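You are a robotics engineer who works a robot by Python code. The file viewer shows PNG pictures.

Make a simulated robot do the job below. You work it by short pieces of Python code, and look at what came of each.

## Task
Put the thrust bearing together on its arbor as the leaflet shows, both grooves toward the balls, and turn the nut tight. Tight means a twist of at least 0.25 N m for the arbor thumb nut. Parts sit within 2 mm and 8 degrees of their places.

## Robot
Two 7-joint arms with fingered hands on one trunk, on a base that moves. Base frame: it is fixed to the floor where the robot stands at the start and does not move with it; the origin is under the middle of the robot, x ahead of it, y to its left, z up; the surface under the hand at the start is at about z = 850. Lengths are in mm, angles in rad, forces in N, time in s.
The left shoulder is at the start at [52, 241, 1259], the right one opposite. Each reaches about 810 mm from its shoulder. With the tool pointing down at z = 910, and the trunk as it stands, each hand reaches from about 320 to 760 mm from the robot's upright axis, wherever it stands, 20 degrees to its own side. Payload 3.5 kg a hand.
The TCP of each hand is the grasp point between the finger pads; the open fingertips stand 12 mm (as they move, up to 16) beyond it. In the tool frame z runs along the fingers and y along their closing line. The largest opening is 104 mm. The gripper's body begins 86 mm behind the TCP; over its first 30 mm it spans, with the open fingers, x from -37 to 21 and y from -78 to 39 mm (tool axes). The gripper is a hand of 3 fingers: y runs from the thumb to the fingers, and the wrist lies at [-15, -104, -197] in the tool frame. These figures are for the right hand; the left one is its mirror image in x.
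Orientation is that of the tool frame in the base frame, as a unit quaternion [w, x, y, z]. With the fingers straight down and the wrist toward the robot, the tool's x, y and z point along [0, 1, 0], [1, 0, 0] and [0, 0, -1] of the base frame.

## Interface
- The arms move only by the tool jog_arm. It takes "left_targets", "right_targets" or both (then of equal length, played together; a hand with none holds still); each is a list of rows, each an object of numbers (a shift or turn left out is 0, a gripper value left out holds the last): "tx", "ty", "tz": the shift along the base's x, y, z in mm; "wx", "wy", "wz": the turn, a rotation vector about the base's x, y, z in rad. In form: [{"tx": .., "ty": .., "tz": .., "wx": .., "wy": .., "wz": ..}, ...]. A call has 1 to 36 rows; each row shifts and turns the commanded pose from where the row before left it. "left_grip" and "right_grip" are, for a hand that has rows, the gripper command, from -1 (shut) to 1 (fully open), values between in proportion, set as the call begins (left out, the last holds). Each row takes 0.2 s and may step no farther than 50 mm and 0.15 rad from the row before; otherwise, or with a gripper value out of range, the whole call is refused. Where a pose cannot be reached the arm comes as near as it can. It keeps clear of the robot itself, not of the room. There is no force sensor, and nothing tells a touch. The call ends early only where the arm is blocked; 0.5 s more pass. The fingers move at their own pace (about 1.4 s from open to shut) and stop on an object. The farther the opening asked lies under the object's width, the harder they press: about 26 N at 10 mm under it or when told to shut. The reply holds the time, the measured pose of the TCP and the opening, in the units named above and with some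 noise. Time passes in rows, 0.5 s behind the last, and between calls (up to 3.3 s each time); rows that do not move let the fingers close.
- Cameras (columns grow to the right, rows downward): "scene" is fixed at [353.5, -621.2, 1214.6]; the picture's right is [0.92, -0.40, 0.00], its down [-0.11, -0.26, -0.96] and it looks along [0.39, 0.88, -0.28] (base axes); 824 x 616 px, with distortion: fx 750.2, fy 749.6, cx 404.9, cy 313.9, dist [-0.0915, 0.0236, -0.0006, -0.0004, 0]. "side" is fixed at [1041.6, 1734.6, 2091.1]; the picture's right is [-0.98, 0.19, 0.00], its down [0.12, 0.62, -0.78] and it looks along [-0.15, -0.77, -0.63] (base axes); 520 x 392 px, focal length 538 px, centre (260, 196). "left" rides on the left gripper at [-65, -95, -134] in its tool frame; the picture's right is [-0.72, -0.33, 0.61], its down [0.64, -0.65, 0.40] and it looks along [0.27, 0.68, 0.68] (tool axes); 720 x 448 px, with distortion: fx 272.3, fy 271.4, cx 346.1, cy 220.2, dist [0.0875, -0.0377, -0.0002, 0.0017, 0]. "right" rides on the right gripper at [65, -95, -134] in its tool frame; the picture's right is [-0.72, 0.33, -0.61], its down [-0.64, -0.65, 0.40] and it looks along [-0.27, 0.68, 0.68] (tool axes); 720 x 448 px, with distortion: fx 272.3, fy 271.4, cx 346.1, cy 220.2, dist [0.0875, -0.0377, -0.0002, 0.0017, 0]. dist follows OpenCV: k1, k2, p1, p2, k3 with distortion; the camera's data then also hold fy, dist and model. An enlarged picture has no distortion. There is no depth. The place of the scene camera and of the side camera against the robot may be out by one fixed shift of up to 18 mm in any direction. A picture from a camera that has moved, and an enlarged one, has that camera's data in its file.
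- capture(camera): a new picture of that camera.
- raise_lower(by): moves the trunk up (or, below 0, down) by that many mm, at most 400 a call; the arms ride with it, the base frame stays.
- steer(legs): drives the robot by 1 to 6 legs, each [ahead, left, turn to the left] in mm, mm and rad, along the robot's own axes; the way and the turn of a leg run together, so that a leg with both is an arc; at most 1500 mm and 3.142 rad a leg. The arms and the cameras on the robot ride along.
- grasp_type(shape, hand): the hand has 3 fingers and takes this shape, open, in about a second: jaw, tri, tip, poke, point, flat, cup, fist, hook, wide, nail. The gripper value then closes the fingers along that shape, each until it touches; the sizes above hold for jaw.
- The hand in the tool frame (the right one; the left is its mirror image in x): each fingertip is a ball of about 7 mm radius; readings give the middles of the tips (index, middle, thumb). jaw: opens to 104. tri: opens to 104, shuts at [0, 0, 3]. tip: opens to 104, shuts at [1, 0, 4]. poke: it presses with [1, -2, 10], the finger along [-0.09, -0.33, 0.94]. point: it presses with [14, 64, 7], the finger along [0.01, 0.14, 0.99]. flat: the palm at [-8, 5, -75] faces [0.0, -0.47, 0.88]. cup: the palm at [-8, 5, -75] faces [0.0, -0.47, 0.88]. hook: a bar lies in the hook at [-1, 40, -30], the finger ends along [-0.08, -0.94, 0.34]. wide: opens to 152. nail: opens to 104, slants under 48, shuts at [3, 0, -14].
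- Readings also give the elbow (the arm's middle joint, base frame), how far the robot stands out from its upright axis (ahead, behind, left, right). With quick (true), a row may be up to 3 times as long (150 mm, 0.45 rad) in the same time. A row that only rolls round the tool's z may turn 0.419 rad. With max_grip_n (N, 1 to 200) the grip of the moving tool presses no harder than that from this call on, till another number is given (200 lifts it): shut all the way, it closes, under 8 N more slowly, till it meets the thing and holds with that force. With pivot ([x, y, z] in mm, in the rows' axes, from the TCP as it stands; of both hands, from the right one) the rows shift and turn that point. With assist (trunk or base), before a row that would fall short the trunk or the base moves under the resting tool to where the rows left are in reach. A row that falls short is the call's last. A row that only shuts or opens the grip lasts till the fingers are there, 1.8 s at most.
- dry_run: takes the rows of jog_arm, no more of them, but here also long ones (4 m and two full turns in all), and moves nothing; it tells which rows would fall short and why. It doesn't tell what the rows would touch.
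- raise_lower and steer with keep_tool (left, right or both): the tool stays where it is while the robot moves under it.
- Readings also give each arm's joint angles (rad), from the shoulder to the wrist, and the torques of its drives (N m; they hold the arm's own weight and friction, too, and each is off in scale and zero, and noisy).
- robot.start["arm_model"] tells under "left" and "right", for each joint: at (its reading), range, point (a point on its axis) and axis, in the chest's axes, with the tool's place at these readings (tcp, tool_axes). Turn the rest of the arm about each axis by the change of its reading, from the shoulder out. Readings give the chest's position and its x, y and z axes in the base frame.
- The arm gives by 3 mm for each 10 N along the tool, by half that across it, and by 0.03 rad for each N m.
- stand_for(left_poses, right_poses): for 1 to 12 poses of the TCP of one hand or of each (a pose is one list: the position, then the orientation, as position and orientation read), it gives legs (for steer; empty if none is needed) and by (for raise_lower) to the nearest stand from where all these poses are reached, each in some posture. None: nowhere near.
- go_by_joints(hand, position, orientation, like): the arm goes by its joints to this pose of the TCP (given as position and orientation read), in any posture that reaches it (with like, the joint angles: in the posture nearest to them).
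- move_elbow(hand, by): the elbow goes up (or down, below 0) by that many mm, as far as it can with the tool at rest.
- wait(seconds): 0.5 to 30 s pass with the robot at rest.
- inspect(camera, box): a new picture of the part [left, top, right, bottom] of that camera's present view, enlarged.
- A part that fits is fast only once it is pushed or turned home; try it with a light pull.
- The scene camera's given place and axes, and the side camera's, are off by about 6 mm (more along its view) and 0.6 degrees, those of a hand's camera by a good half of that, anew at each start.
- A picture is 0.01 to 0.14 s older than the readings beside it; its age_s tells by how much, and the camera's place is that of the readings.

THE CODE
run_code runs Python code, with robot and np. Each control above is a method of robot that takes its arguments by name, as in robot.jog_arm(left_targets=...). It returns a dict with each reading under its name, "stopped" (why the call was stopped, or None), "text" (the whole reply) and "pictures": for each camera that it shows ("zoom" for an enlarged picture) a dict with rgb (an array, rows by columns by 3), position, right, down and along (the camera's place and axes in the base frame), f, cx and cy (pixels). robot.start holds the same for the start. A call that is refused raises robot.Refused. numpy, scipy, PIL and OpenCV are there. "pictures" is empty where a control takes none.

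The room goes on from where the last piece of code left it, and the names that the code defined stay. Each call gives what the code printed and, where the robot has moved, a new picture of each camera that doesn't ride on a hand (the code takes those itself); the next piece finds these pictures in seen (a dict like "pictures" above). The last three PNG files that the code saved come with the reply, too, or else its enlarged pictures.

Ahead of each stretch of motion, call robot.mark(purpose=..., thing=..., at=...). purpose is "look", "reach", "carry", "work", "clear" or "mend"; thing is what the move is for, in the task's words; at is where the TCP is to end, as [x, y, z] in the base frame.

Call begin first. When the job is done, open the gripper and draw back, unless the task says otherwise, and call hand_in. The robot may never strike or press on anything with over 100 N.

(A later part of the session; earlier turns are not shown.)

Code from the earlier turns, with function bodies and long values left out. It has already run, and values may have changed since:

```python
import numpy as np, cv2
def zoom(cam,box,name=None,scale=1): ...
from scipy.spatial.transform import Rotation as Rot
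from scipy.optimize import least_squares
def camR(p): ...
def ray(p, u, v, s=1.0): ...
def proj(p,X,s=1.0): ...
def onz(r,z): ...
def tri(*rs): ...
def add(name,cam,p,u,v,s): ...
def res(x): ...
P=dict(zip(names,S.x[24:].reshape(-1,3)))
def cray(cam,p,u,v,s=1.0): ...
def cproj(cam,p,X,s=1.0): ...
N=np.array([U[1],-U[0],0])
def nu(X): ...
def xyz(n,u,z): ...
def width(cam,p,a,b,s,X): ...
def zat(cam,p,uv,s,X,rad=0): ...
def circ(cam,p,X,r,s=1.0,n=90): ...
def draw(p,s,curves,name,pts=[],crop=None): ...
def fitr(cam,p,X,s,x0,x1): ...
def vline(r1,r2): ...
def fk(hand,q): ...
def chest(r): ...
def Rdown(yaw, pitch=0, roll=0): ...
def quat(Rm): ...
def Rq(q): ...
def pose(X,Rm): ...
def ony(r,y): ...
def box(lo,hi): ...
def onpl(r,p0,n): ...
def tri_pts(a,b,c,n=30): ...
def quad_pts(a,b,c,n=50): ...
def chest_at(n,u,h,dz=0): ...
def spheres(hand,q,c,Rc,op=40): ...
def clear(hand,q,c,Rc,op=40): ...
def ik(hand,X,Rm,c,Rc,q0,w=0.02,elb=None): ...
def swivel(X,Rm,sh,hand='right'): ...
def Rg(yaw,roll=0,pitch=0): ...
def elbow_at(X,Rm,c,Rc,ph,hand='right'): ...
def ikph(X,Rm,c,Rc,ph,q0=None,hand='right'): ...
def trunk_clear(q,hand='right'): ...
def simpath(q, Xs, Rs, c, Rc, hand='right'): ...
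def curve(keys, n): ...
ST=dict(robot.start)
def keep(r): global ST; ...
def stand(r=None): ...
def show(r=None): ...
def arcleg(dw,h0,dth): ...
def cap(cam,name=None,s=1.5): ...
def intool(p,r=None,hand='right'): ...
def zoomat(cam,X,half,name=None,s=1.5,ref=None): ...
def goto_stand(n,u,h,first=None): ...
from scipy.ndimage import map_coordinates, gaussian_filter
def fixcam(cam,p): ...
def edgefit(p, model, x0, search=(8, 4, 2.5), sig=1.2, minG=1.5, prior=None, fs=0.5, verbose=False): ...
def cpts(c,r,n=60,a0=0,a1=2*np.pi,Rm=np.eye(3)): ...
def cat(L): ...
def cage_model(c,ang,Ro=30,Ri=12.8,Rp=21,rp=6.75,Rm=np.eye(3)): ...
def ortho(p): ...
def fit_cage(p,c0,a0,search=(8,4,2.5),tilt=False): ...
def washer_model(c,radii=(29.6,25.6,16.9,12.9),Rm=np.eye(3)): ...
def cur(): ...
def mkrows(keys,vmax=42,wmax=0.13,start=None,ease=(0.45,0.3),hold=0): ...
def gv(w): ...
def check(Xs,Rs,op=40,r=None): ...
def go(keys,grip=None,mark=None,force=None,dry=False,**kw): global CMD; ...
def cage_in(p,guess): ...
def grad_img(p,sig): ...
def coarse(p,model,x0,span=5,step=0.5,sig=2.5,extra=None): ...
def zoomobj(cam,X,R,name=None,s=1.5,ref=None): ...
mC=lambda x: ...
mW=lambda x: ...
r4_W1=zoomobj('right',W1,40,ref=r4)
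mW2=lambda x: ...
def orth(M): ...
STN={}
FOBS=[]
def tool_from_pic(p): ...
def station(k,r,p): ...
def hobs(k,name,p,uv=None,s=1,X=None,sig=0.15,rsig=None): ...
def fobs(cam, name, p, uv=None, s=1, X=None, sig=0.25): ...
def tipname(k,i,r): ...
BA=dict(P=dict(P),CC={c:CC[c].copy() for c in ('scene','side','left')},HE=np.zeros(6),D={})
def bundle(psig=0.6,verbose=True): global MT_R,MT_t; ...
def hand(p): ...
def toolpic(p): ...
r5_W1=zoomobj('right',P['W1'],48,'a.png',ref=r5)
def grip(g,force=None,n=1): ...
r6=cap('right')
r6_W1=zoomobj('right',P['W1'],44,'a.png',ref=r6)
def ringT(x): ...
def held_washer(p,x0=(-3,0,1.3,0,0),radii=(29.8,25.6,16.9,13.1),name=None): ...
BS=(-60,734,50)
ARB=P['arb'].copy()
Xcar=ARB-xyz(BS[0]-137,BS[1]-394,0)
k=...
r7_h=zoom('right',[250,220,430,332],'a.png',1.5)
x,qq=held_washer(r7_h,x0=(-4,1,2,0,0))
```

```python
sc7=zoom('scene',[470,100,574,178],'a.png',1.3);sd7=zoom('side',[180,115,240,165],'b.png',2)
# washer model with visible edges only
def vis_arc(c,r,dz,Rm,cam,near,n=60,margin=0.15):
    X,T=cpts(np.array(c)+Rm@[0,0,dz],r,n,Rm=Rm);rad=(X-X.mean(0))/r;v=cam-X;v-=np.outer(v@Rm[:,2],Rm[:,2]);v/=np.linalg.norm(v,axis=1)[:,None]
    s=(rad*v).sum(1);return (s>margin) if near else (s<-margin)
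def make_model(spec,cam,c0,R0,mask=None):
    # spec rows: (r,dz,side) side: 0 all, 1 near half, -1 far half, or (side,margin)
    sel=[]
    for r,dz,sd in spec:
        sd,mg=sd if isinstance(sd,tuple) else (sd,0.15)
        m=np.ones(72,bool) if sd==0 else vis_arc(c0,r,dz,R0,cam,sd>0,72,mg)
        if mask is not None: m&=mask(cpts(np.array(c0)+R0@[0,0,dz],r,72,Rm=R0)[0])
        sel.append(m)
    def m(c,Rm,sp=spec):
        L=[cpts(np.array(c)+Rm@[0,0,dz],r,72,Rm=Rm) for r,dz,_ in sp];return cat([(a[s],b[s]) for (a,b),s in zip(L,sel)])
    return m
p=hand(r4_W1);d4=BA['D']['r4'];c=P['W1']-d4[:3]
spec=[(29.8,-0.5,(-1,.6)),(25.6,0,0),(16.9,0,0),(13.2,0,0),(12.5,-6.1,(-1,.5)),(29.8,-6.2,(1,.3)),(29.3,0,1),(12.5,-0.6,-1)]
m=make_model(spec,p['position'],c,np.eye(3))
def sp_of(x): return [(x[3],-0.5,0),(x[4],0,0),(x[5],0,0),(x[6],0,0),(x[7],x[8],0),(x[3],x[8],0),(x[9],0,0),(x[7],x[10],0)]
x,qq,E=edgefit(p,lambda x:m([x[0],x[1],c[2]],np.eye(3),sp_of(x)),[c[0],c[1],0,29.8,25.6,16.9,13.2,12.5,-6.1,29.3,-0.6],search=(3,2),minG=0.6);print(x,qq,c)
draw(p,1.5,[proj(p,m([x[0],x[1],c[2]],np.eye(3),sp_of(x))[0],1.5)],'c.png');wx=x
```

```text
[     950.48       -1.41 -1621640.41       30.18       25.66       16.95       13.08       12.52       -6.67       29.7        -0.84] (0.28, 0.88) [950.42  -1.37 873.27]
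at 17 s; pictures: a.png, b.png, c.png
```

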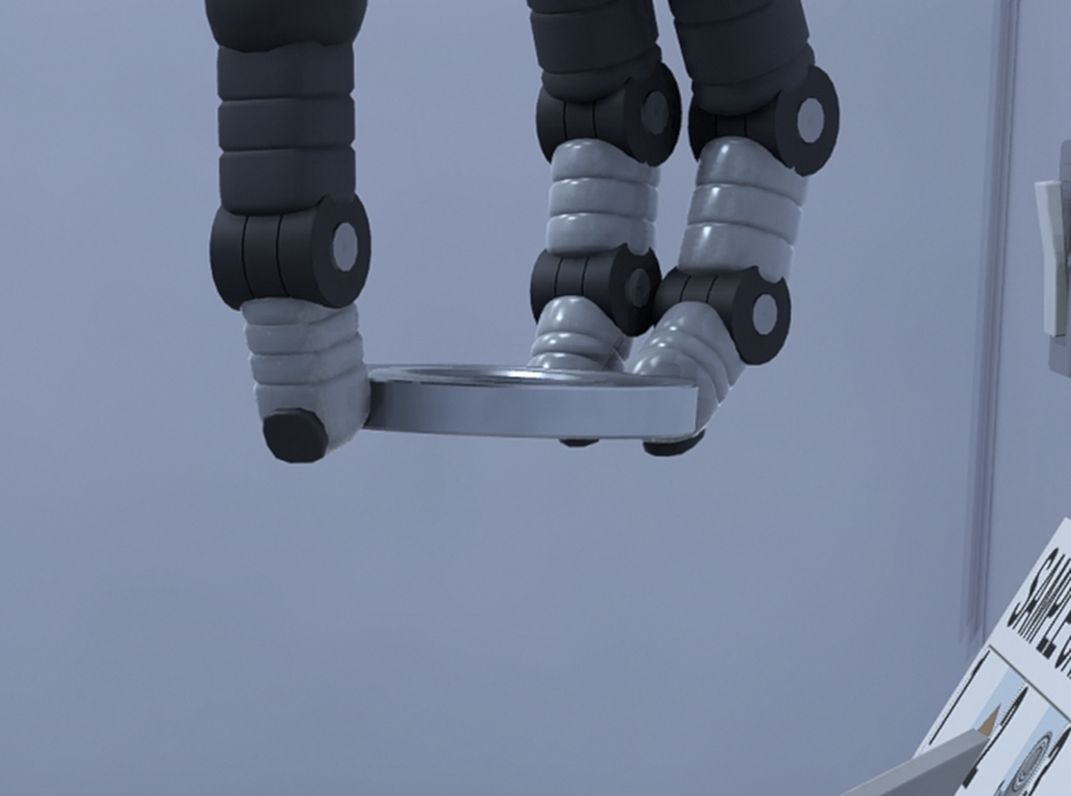

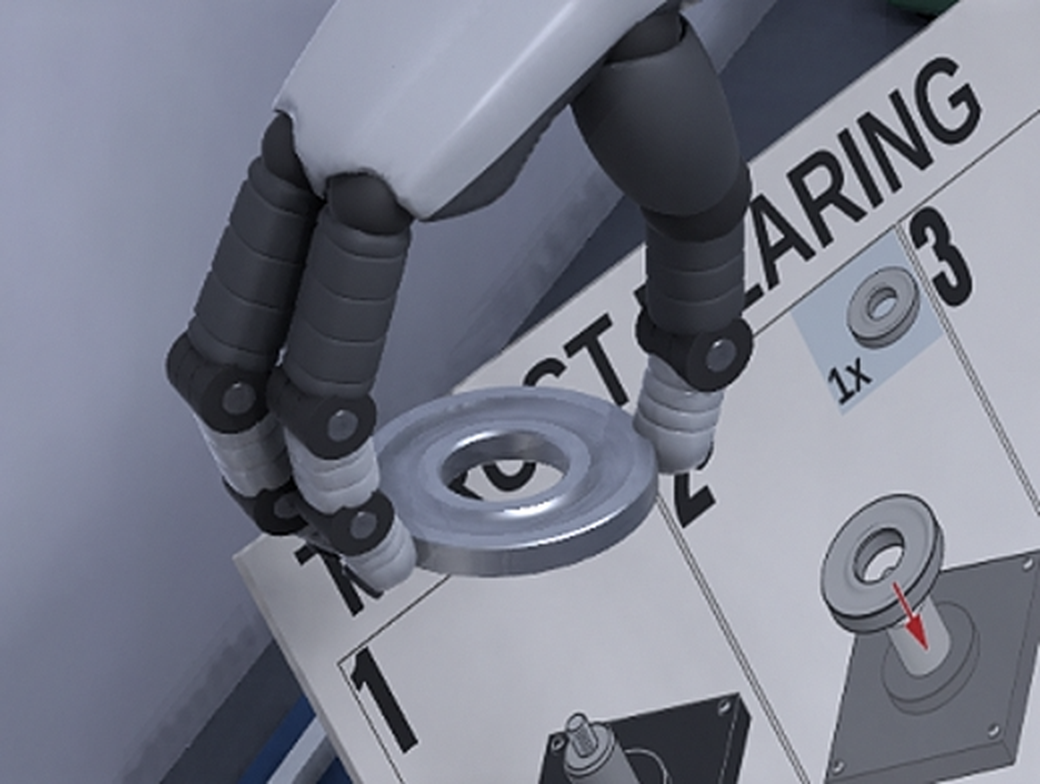

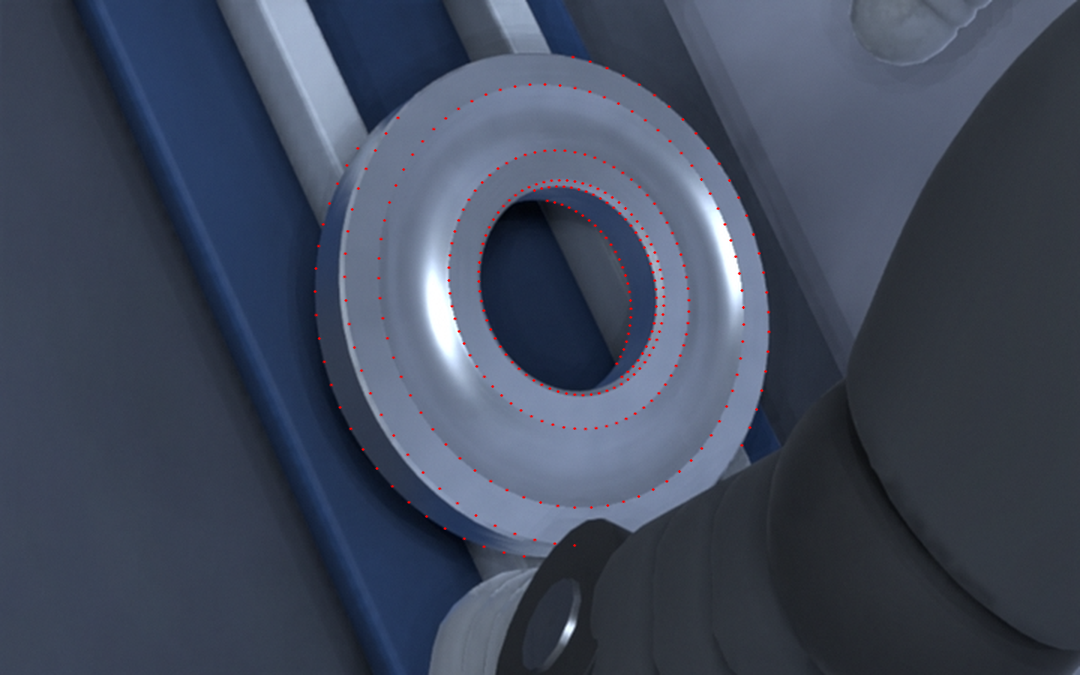

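```python
WSPEC=[(30.18,-0.5,(-1,.6)),(25.66,0,0),(16.95,0,0),(13.08,0,0),(12.52,-6.67,(-1,.5)),(30.18,-6.67,(1,.3)),(29.7,0,1),(12.52,-0.84,-1)]
FLIP=np.diag([1,-1,-1.])   # ring frame (z up) in the tool frame
def thumb_mask(p):
    def mk(X):
        uv=proj(p,X);g=gaussian_filter(p['rgb'].astype(float).mean(2),3)
        from scipy.ndimage import minimum_filter
        return map_coordinates(g,[uv[:,1],uv[:,0]],order=1,mode='nearest')>-1
    return mk
def held(p,x0,spec=WSPEC,name=None,span=3):
    p=toolpic(p);x0=np.array(x0,float)
    # the thumb hides the side toward -x,-y
    mask=lambda X:((X[:,:2]-x0[:2])@np.array([-0.70,-0.71])<13.5)&(X[:,1]>-25)
    mm=make_model(spec,p['position'],x0[:3],ringT(x0)@FLIP,mask);m=lambda x:mm(x[:3],ringT(x)@FLIP)
    x,qq,E=edgefit(p,m,coarse(p,m,x0,span=span) if span else x0,minG=0.6,search=(5,3,2))
    if name: draw(p,1.5,[proj(p,m(x)[0],1.5)],name)
    return x,qq
for pp in (r5_W1,r6_W1,r7_h):
    x,qq=held(pp,(-4,0,0.5,0,0),name='a.png');print(x[:3],np.degrees(x[3:]),qq)
xh=x
robot.mark(purpose='carry',thing='lower grooved washer',at=[float(v) for v in np.r_[ARB[:2],1160]])
r=goto_stand(*BS);show()
r8=cap('right','b.png');st8=ST;l8=cap('left','c.png')
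```

```text
[-3.71 -0.17  1.87] [-0.42 -0.23] (0.29, 0.81)
[-4.28 -0.    0.78] [0.05 0.02] (0.3, 0.84)
[-4.89 -0.34  0.07] [0.5  1.82] (0.31, 0.87)
[[133.25 369.33   0.  ]]
t 19.0 tcp [ 432.79 1115.99 1165.3 ] ypr [51.13  0.01  0.11] w 51.7 elbow [ 410.  745. 1363.] q [ 2.07  0.48 -1.86  1.45  1.41 -1.14  1.01]
   stand [-61.34 739.82  49.15] chest z 1261.3 tilt 0.088 leaf 283 24 wall 400 tips [[5.9, 32.0, 3.5], [-10.6, 33.0, 5.0], [0.2, -35.1, 2.6]]
at 19 s; pictures: scene, side, a.png, b.png, c.png
```

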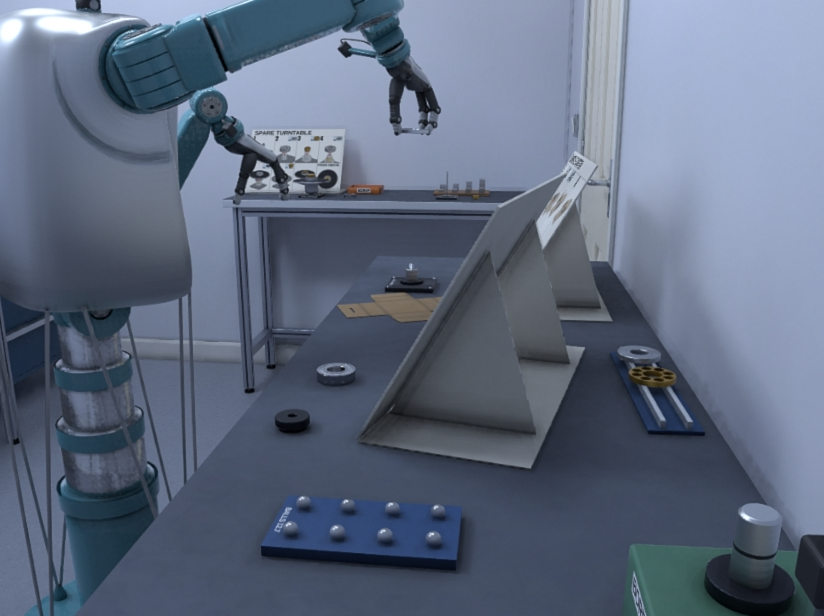

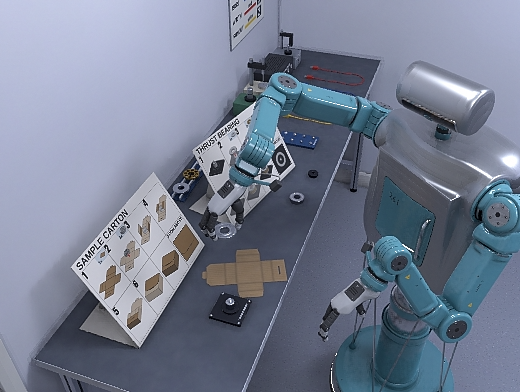

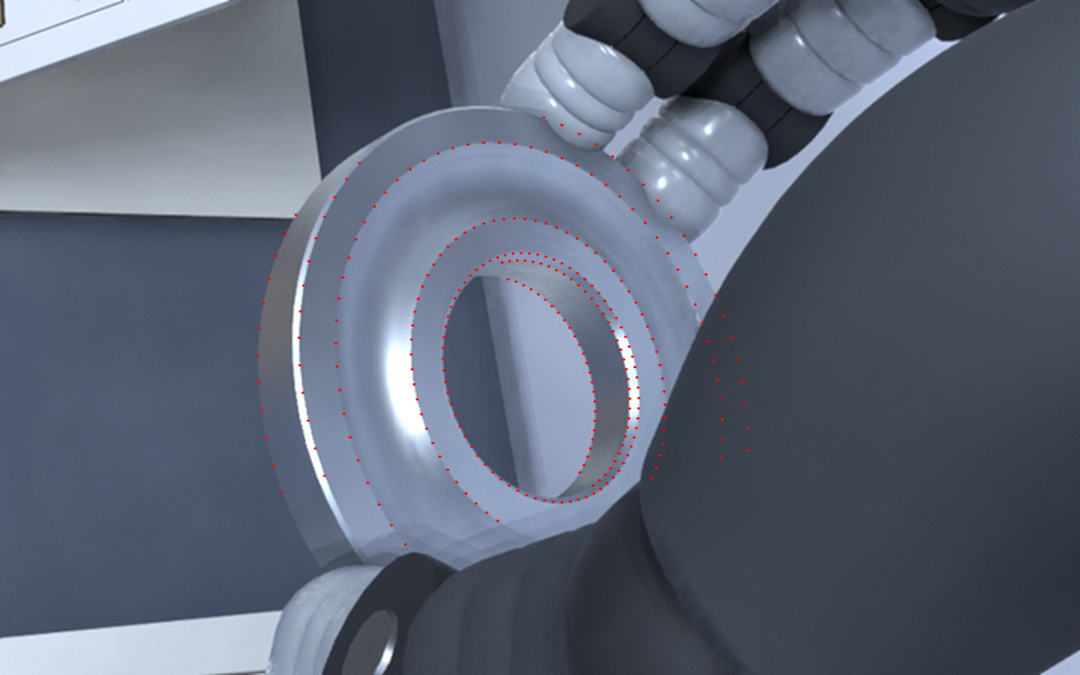

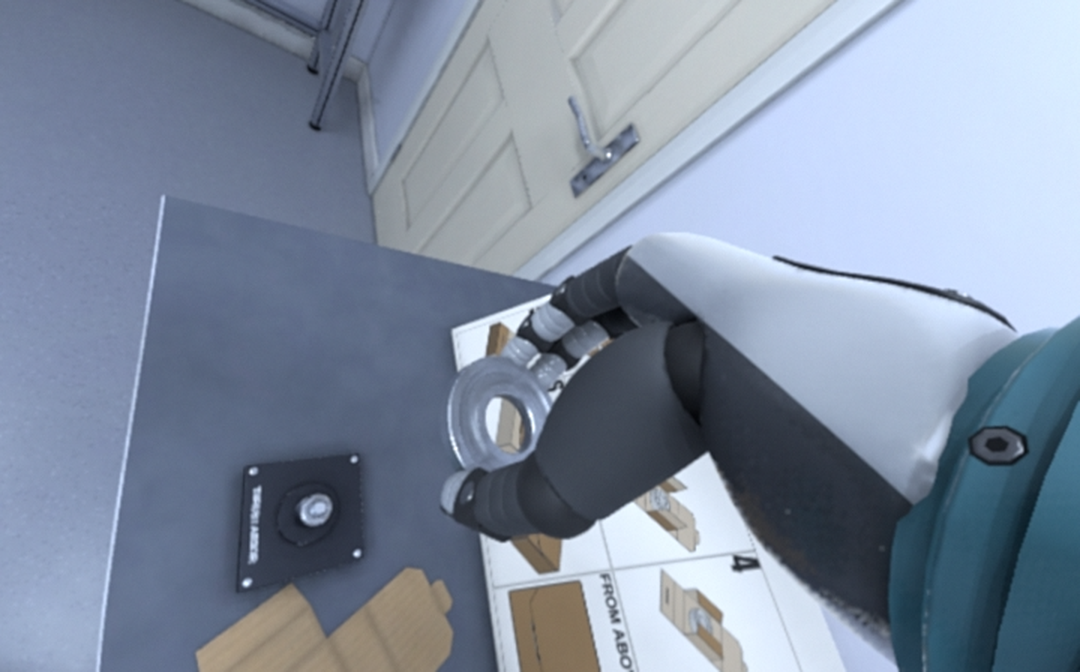

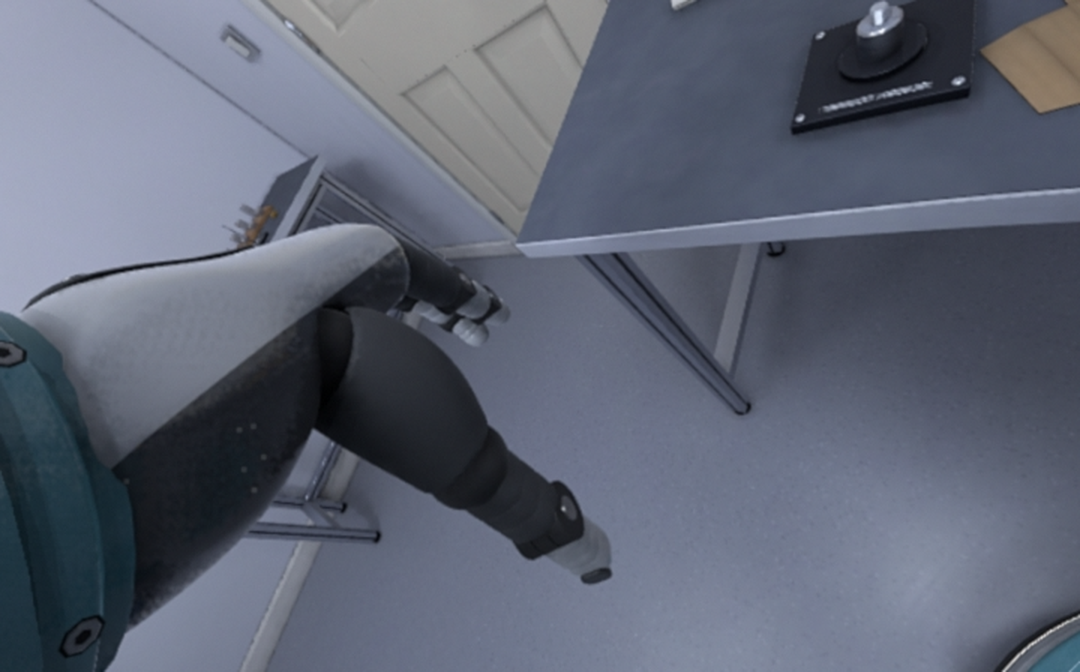

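```python
r8_a=zoomobj('right',np.r_[ARB[:2],870],68,'a.png',ref=r8)
l8_a=zoom('left',[520,0,660,88],'b.png',1.5)
r8_h=zoom('right',[250,220,430,332])
x,qq=held(r8_h,xh,span=0);print(x[:3],np.degrees(x[3:]),qq);xh=x
sc8=zoom('scene',[343,226,481,329]);sd8=zoom('side',[187,273,274,338],'c.png',2)
```

```text
[-4.9  -0.35  0.09] [0.33 1.89] (0.32, 0.88)
at 19 s; pictures: a.png, b.png, c.png
```

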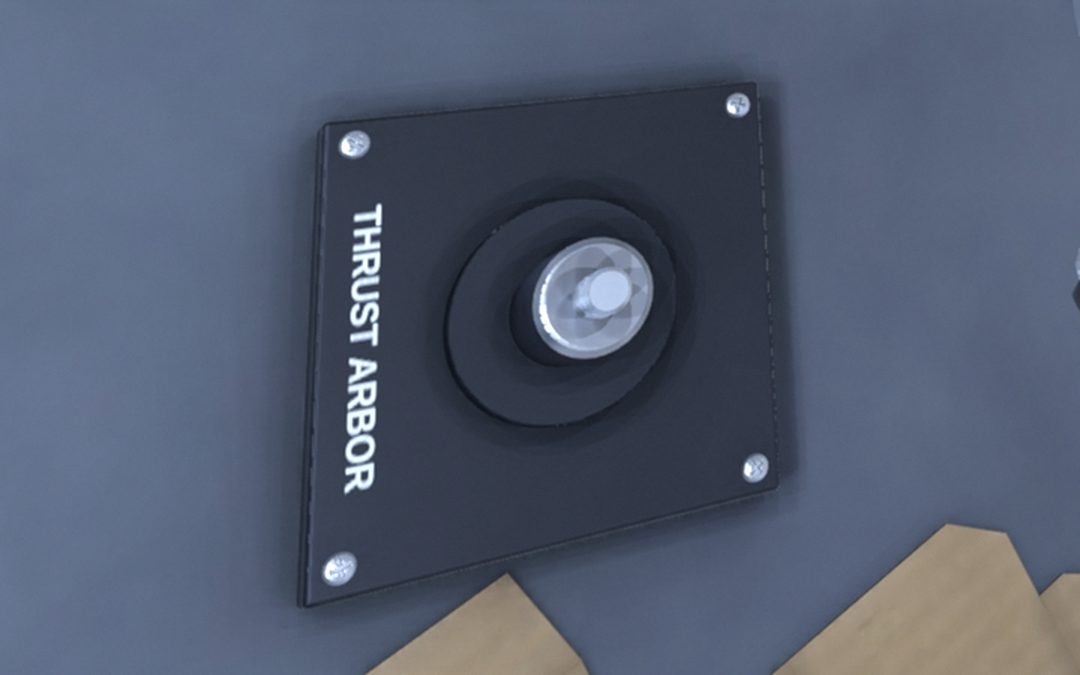

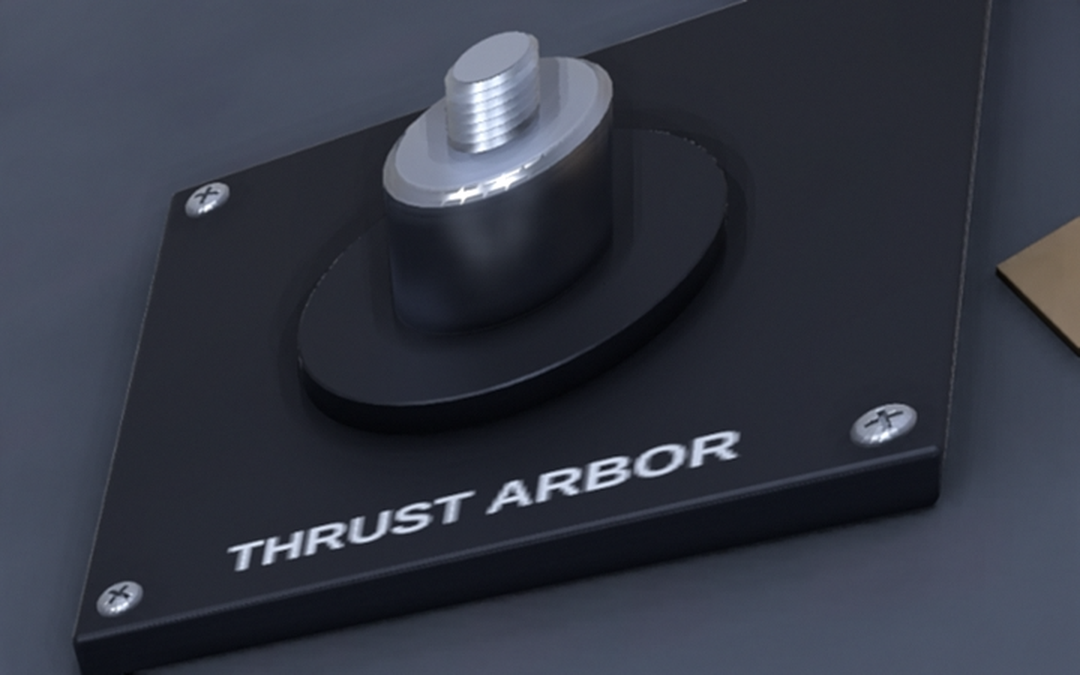

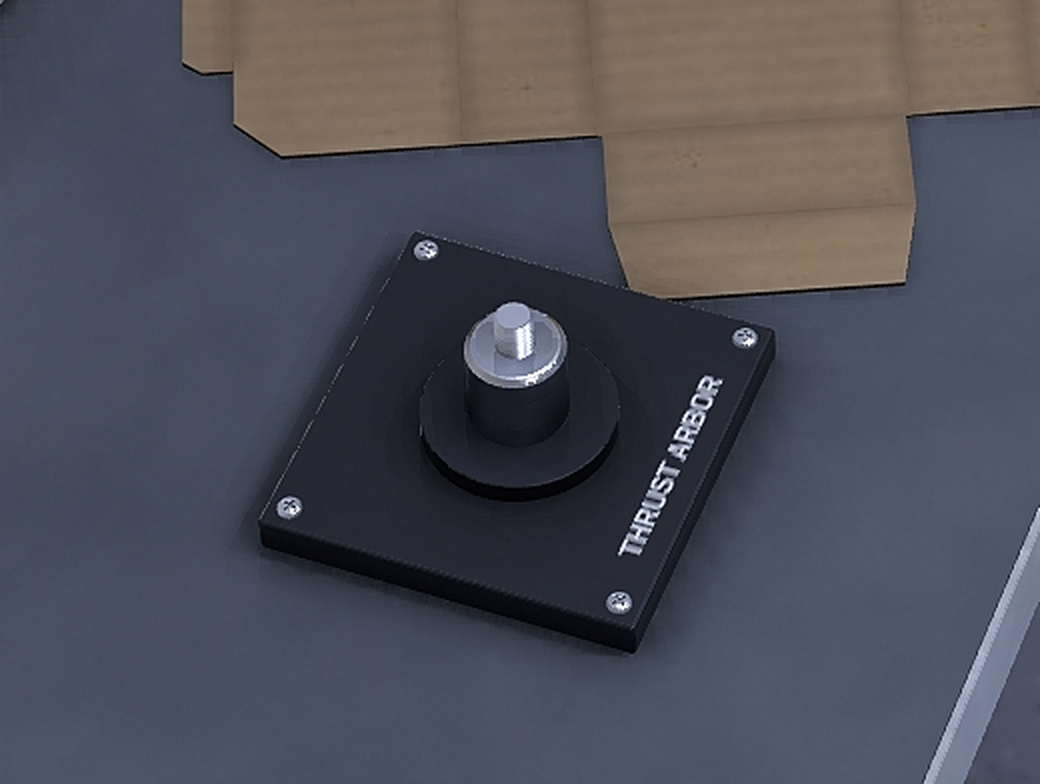

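```python
def blob(p,X,R=3.2):
    uv=proj(p,X)[0];rad=np.linalg.norm(proj(p,cpts(X,R,24)[0])-uv,axis=1).max();g=p['rgb'].astype(float).mean(2);H,W=g.shape
    if not(rad<uv[0]<W-rad and rad<uv[1]<H-rad): return None
    w=int(rad*2.6)+3;x0,y0=max(0,int(uv[0])-w),max(0,int(uv[1])-w);sub=g[y0:int(uv[1])+w,x0:int(uv[0])+w]
    ups=4;sub=cv2.resize(sub,None,fx=ups,fy=ups,interpolation=cv2.INTER_CUBIC);bg=np.percentile(sub,30);hi_=np.percentile(sub,97)
    if hi_-bg<40: return None
    m=(sub>bg+0.42*(hi_-bg)).astype(np.uint8);cs,_=cv2.findContours(m,cv2.RETR_EXTERNAL,cv2.CHAIN_APPROX_NONE)
    ex=cv2.contourArea(proj(p,cpts(X,R,24)[0]).astype(np.float32))*ups*ups;best=None
    for c_ in cs:
        h_=cv2.convexHull(c_);M=cv2.moments(h_)
        if 0.5*ex<M['m00']<1.9*ex:
            q=np.array([(M['m10']/M['m00']+.5)/ups-.5+x0,(M['m01']/M['m00']+.5)/ups-.5+y0])
            if best is None or np.linalg.norm(q-uv)<np.linalg.norm(best-uv): best=q
    return best
P['s4']=P['s1']+P['s3']-P['s2'];BA['P']['s4']=P['s4']
station('r8',st8,r8)
FOBS=[o for o in FOBS if o[1] not in('s1','s2','s3','s4')]
for n in ('s1','s2','s3','s4'):
    a=blob(hand(r8_a),P[n]);b=blob(fixcam('side',sd8),P[n]);c_=blob(fixcam('scene',sc8),P[n]);print(n,a*1.5,b*2,c_)
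    hobs('r8',n,r8_a,a,1,sig=.15);fobs('side',n,sd8,b,1,sig=.2)
    if c_ is not None: fobs('scene',n,sc8,c_,1,sig=.4)
hobs('r8','arb',r8_a,(610,289),1.5,sig=.2)
Q=bundle()
P.update({k:v for k,v in Q.items() if not k.startswith('tip')})
for n in ('s1','s2','s3','s4','arb','pb','C','W2','A1','nut'): print(n,P[n],nu(P[n]))
print(sum(P[n] for n in('s1','s2','s3','s4'))/4)
```

```text
s1 [755.06 467.59] [425.01 249.16] None
s2 [737.35 104.25] [288.12 506.51] None
s3 [354.05 143.76] [618.13 601.73] [303.   304.47]
s4 [339.08 568.46] [744.04 336.82] [268.66 358.99]
cost 43.0 n 460 max 1.9 scale 1.0005 HE [-2.02  1.26  0.11] [-0.38  0.22 -0.37]
scene [-10.56  -3.51 -11.24] [ 0.85 -0.25  0.33]
side [ 3.21 -2.52 -6.07] [ 0.1  -0.36 -0.17]
left [-3.96 -2.5  -1.85] [ 0.04 -0.04  0.12]
r0 pic [-0.18  0.06  0.49] [ 0.03 -0.05 -0.01] reading [ 1.4   0.06 -0.22]
r1 pic [-0.79  0.05 -0.42] [-0.01  0.1   0.09] reading [0.71 0.12 0.31]
r2 pic [ 0.18 -0.3  -0.38] [-0.02  0.    0.  ] reading [-0.54  0.12  0.47]
r3 pic [0.56 0.14 0.3 ] [ 0.02 -0.03 -0.04] reading [-0.29 -0.73  0.11]
r4 pic [-0.06  0.58 -0.14] [ 0.   -0.01 -0.02] reading [ 0.21 -0.65 -0.1 ]
r8 pic [-0.52  0.36  0.52] [ 0.   -0.01  0.01] reading [ 1.85 -1.06 -1.24]
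s1 [958.65 673.48 860.14] [ 479.29 1069.05  860.14]
s2 [1001.66  745.91  860.25] [ 479.2  1153.29  860.25]
s3 [929.2  788.95 860.64] [ 394.92 1153.2   860.64]
s4 [886.28 716.65 860.77] [ 395.02 1069.12  860.77]
arb [944.06 731.24 898.67] [ 437.21 1111.22  898.67]
pb [1009.34  748.51  850.54] [ 484.47 1159.44  850.54]
C [994.65  77.73 872.95] [814.94 575.54 872.95]
W2 [1038.81  156.19  873.04] [812.76 665.54 873.04]
A1 [495.55 -43.73 865.26] [448.19 215.89 865.26]
nut [538.64 152.77 865.32] [384.72 406.78 865.32]
[943.95 731.25 860.45]
at 19 s; pictures: none, as the robot has not moved
```

```python
ARB=np.array([944.0,731.25,898.7]);SCR=np.array([P[n] for n in('s1','s2','s3','s4')]);SCR[:,2]=860.45
def bapose(k): return STN[k]['X']+BA['D'][k][:3],Rot.from_rotvec(BA['D'][k][3:]).as_matrix()@STN[k]['R']
def place_pose(xh,top,Rlev):
    Rt=Rlev@ringT(xh).T;return np.array(top)-Rt@xh[:3],Rt
T8=bapose('r8');Rlev=Rg(51)
tgt=place_pose(xh,np.r_[ARB[:2],912],Rlev)
go([tgt],start=T8,dry=True)
go([tgt],start=T8,mark=('carry','lower grooved washer',np.r_[ARB[:2],874]),ease=(0.45,0.25),hold=1)
r9=cap('right');st9=ST
r9_a=zoomobj('right',np.r_[ARB[:2],870],66,'a.png',ref=r9)
r9_h=zoom('right',[250,220,430,332])
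x,qq=held(r9_h,xh,span=0);print(x[:3],np.degrees(x[3:]),qq);xh=x
sc9=zoom('scene',[359,226,463,304],'b.png',1.3);sd9=zoom('side',[200,273,260,323],'c.png',2)
```

```text
model: ik err 0.0 leaf [(282, 24), (273, 24), (258, 24), (238, 24), (218, 24), (198, 24), (178, 24), (165, 24), (159, 24)] wall 400 end q [ 1.63  0.4  -2.05  1.39  0.89 -0.84  1.39] elbow [ 411.  782. 1239.]
8 every row is in reach
right fingertips at the last pose, as now bent (base frame): [[970.0, 752.0, 909.0], [977.0, 736.0, 910.0], [910.0, 723.0, 910.0]]
t 21.3 tcp [ 432.77 1111.91  912.9 ] ypr [51.12  0.43 -1.98] w 51.7 elbow [ 415.  783. 1238.] q [ 1.64  0.4  -2.06  1.4   0.88 -0.84  1.4 ]
   stand [-61.34 739.82  49.15] chest z 1260.5 tilt 0.088 leaf 160 24 wall 402 tips [[5.9, 32.0, 3.5], [-10.6, 33.0, 5.0], [0.2, -35.1, 2.6]]
[-5.03 -0.29 -0.06] [0.5  1.98] (0.31, 0.87)
at 21 s; pictures: scene, side, a.png, b.png, c.png
```

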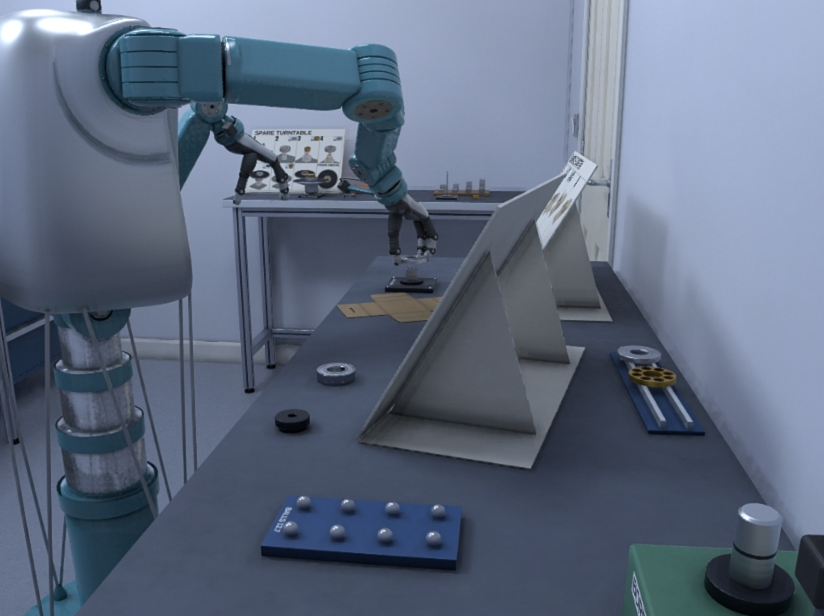

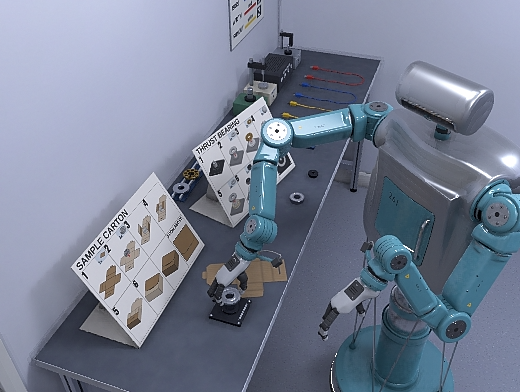

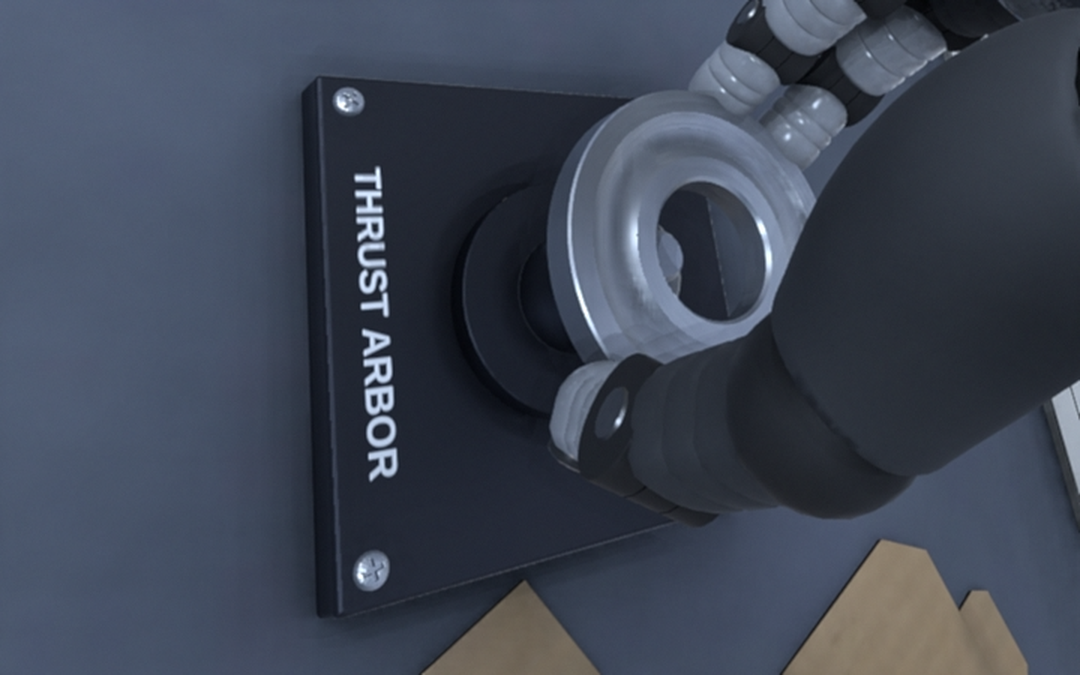

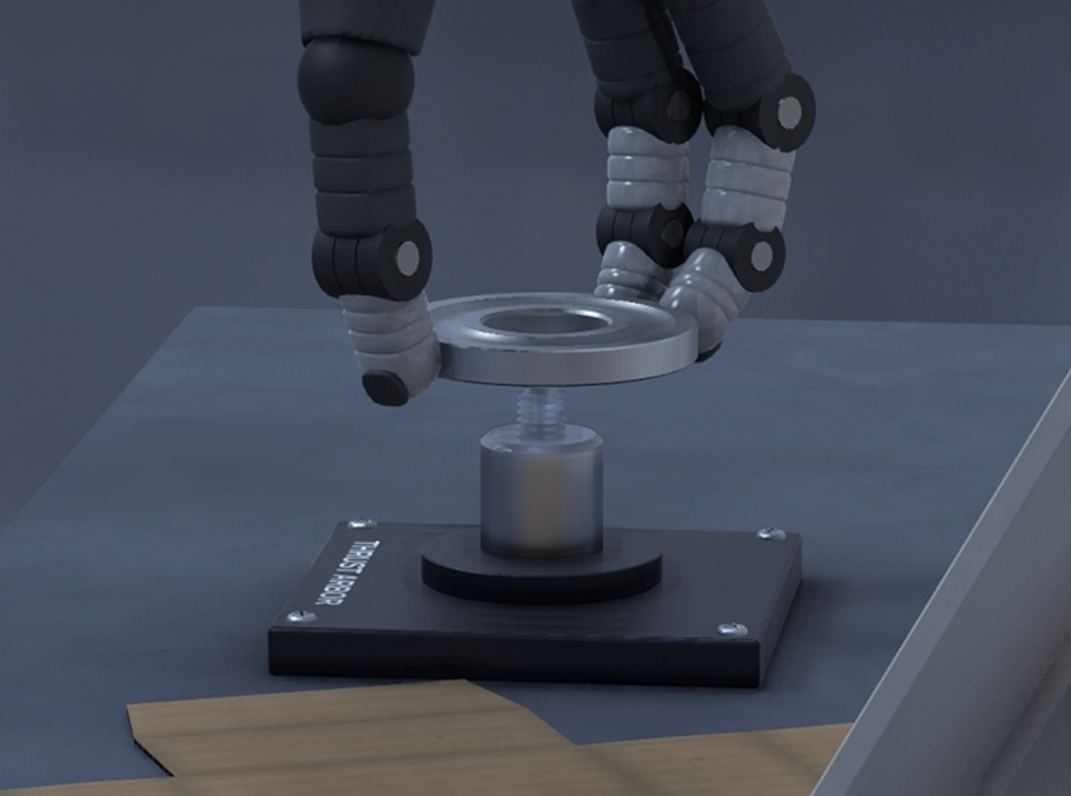

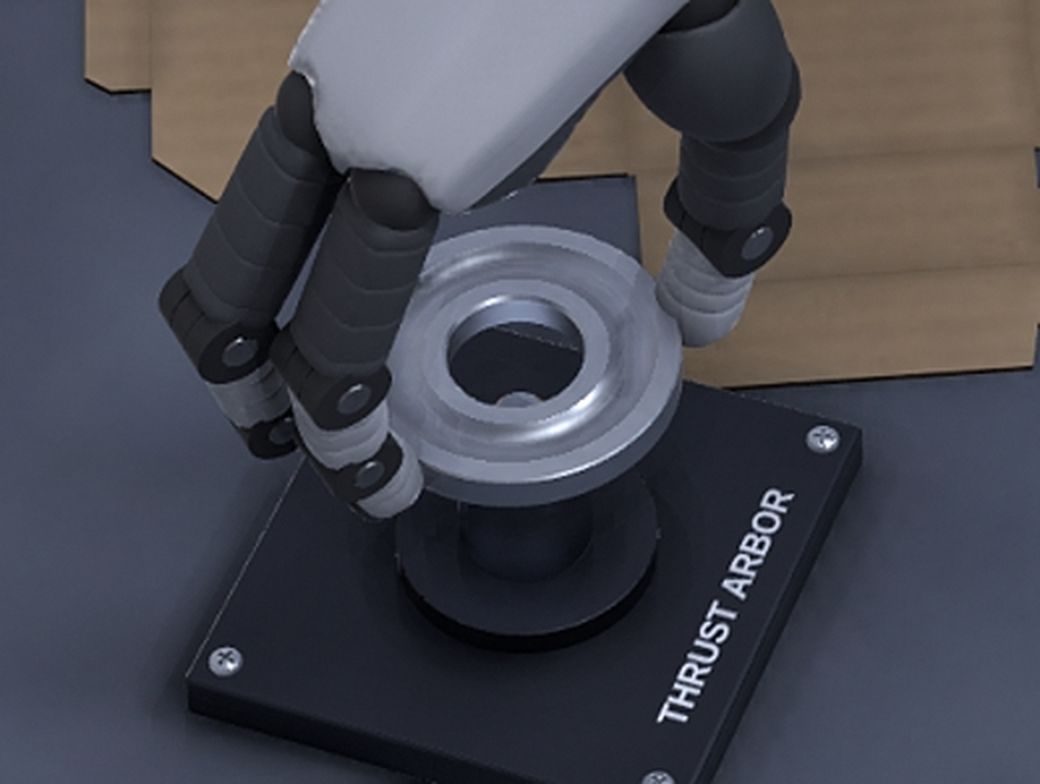

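```python
def locate(p,verbose=True):
    # true tool pose from the plate screws in a right-hand picture
    h=hand(p);X,Rt=tool_from_pic(p);uv=[];pts=[]
    for S_ in SCR:
        b=blob(h,S_)
        if b is not None: uv.append(b);pts.append(S_)
    uv=np.array(uv);pts=np.array(pts)
    def f(x):
        q=dict(h);R2=Rot.from_rotvec(x[3:]).as_matrix()@Rt;q['position']=X+x[:3]+R2@MT_t;q['right'],q['down'],q['along']=(R2@MT_R).T
        return np.r_[((proj(q,pts)-uv)/0.35).ravel(),x[:3]/2.0,x[3:]/0.001]
    so=least_squares(f,np.zeros(6),x_scale=[1,1,1,.001,.001,.001],loss='soft_l1');x=so.x
    if verbose: print('screws',len(pts),'corr',x[:3],np.degrees(x[3:]),'res',np.abs(so.fun[:-6]).max().round(2))
    return X+x[:3],Rot.from_rotvec(x[3:]).as_matrix()@Rt
def fit_fixed(cam,p,c0,spec,mask=None,name=None,s=2):
    p=fixcam(cam,p);mm=make_model(spec,p['position'],c0,np.eye(3),mask);m=lambda x:mm(x[:3],np.eye(3))
    d=(c0-p['position']);d/=np.linalg.norm(d)
    x,qq,E=edgefit(p,m,c0,minG=1.0,search=(6,3,2),prior=lambda y:[(y[:3]-c0)@d*5])
    if name: draw(p,s,[proj(p,m(x)[0],s)],name)
    return (p['position'],(x-p['position'])/np.linalg.norm(x-p['position'])),qq
T9=locate(r9_a);c=T9[0]+T9[1]@xh[:3];print('ring (hand)',c,c-ARB,'tilt',np.degrees((T9[1]@ringT(xh))[:2,2]))
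ra,q1_=fit_fixed('side',sd9,c,WSPEC,mask=lambda X:((X-c)@N<18),name='a.png')
SSPEC=[(30.18,-0.5,(-1,.3)),(13.08,0,0),(30.18,-6.67,(1,.3)),(30.18,-0.5,(1,.3))]
rb,q2_=fit_fixed('scene',sc9,c,SSPEC,mask=lambda X:((X-c)@N>-18),name='b.png',s=1.3)
X,e=tri(ra,rb);print('ring (fixed)',X,e,X-ARB,q1_,q2_)
```

```text
screws 2 corr [ 0.58 -0.98  0.16] [ 0.   -0.   -0.01] res 0.21
ring (hand) [943.84 728.86 912.05] [-0.16 -2.39 13.35] tilt [-0.06  0.11]
ring (fixed) [943.77 729.06 912.61] [0.01, 0.01] [-0.23 -2.19 13.91] (0.36, 0.83) (0.34, 0.71)
at 21 s; pictures: a.png, b.png
```

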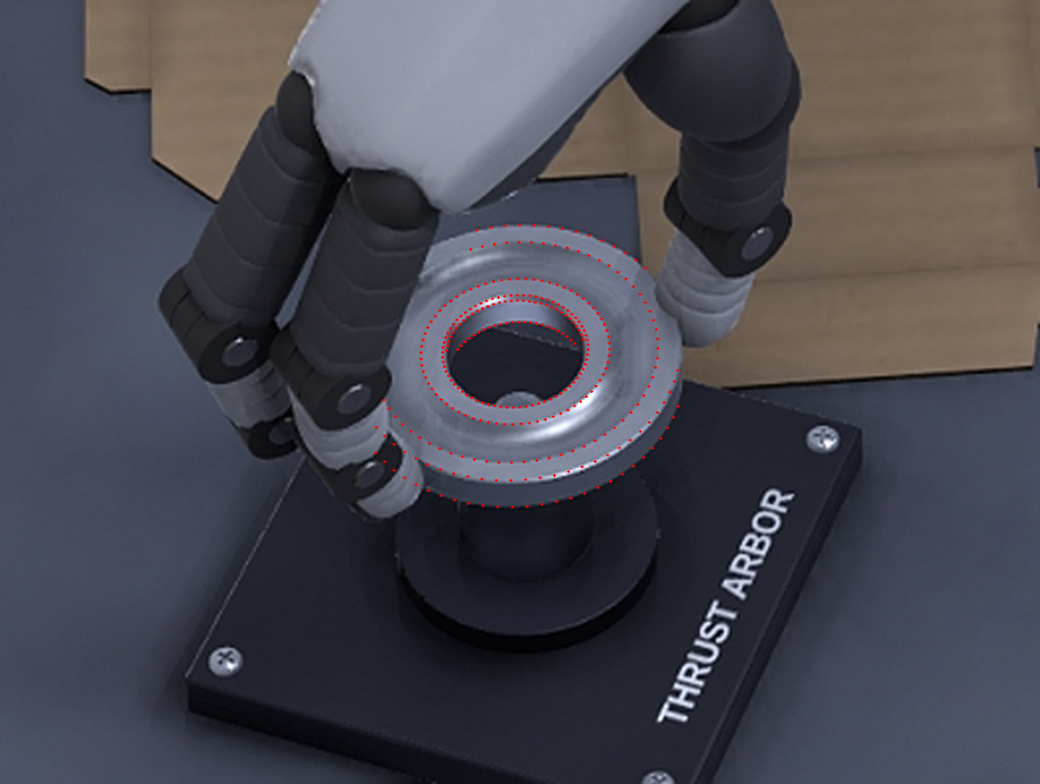

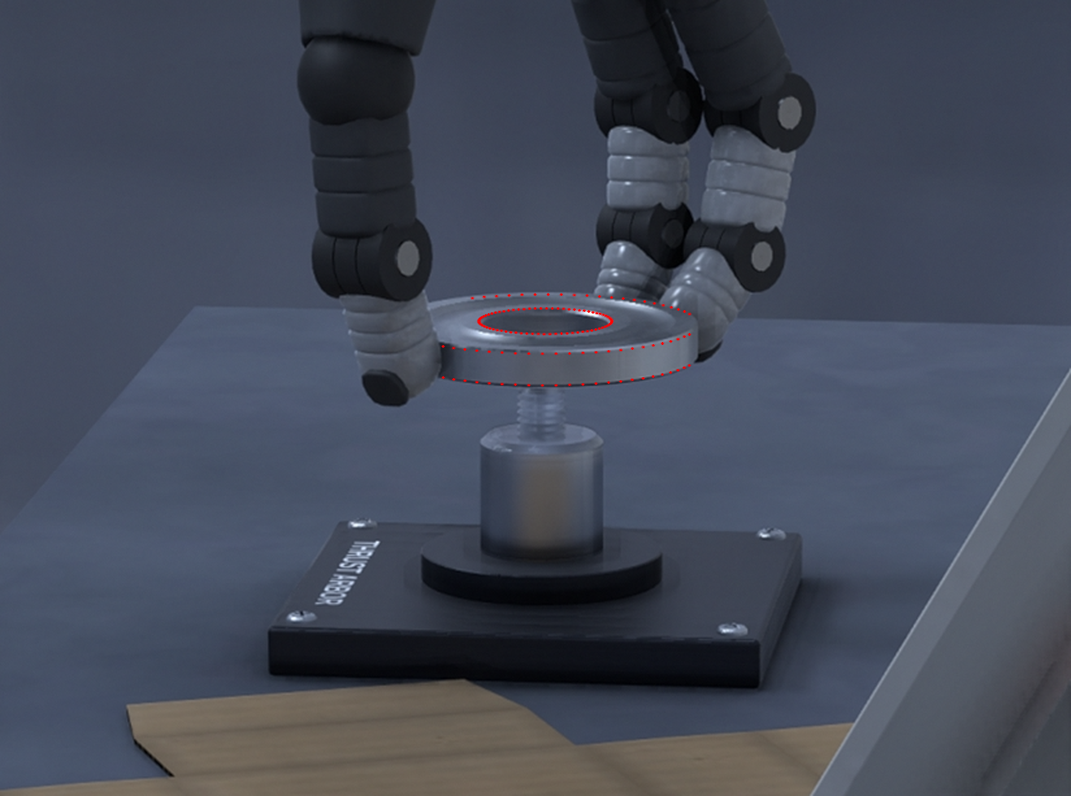

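```python
def shift(ds,grip=None,force=None,rv=None,hold=0):
    global CMD
    rows=[dict(tx=float(d[0]),ty=float(d[1]),tz=float(d[2])) for d in ds]
    if rv is not None:
        for r_ in rows: r_.update(wx=float(rv[0]/len(ds)),wy=float(rv[1]/len(ds)),wz=float(rv[2]/len(ds)))
    a=dict(right_targets=rows+[{'tx':0.0}]*hold)
    if grip is not None: a['right_grip']=grip
    if force is not None: a['max_grip_n']=force
    r=keep(robot.jog_arm(**a));CMD=(CMD[0]+np.sum(ds,0),CMD[1] if rv is None else Rot.from_rotvec(rv).as_matrix()@CMD[1]);show();return r
AB=None
def arbshot(name=None):
    r=cap('right');return zoomobj('right',np.r_[ARB[:2],868],68,name,ref=r)
def ringcheck(xh,spec=WSPEC,sspec=SSPEC,names=('a.png',None,None)):
    pa=arbshot(names[0]);ph=zoom('right',[250,220,430,332]);x,qq=held(ph,xh,spec=spec,span=0)
    T=locate(pa);c=T[0]+T[1]@x[:3];print('held',x[:3],np.degrees(x[3:]),qq,'ring (hand)',c-np.r_[ARB[:2],0],'tilt',np.degrees((T[1]@ringT(x))[:2,2]))
    sc=zoom('scene',[359,226,463,304],'b.png',1.3);sd=zoom('side',[200,273,260,323],'c.png',2)
    ra,q1_=fit_fixed('side',sd,c,spec,mask=lambda X:((X-c)@N<18));rb,q2_=fit_fixed('scene',sc,c,sspec,mask=lambda X:((X-c)@N>-18))
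    X,e=tri(ra,rb);print('ring (fixed)',X-np.r_[ARB[:2],0],e,q1_,q2_);return x,T,c,X
shift([(0.15,1.7,-5),(0.05,0.6,-6),(0,0,-3)],hold=1)
xh,T,c,X=ringcheck(xh)
```

```text
t 22.5 tcp [ 429.96 1116.05  902.4 ] ypr [51.37  0.35 -1.63] w 43.0 elbow [ 411.  784. 1230.] q [ 1.61  0.38 -2.06  1.37  0.87 -0.83  1.4 ]
   stand [-61.34 739.82  49.15] chest z 1260.4 tilt 0.087 leaf 160 24 wall 408 tips [[6.2, 18.9, 2.0], [-10.6, 33.0, 5.0], [3.2, -29.7, 2.8]]
screws 2 corr [ 1.41 -1.67  0.32] [ 0. -0. -0.] res 0.1
held [-4.04 -2.57 -3.3 ] [1.67 3.07] (0.55, 0.34) ring (hand) [ -3.47   2.38 904.82] tilt [-1.6   1.12]
ring (fixed) [ -3.04   3.44 903.96] [0.57, 0.57] (0.55, 0.35) (0.56, 0.45)
at 22 s; pictures: scene, side, a.png, b.png, c.png
```

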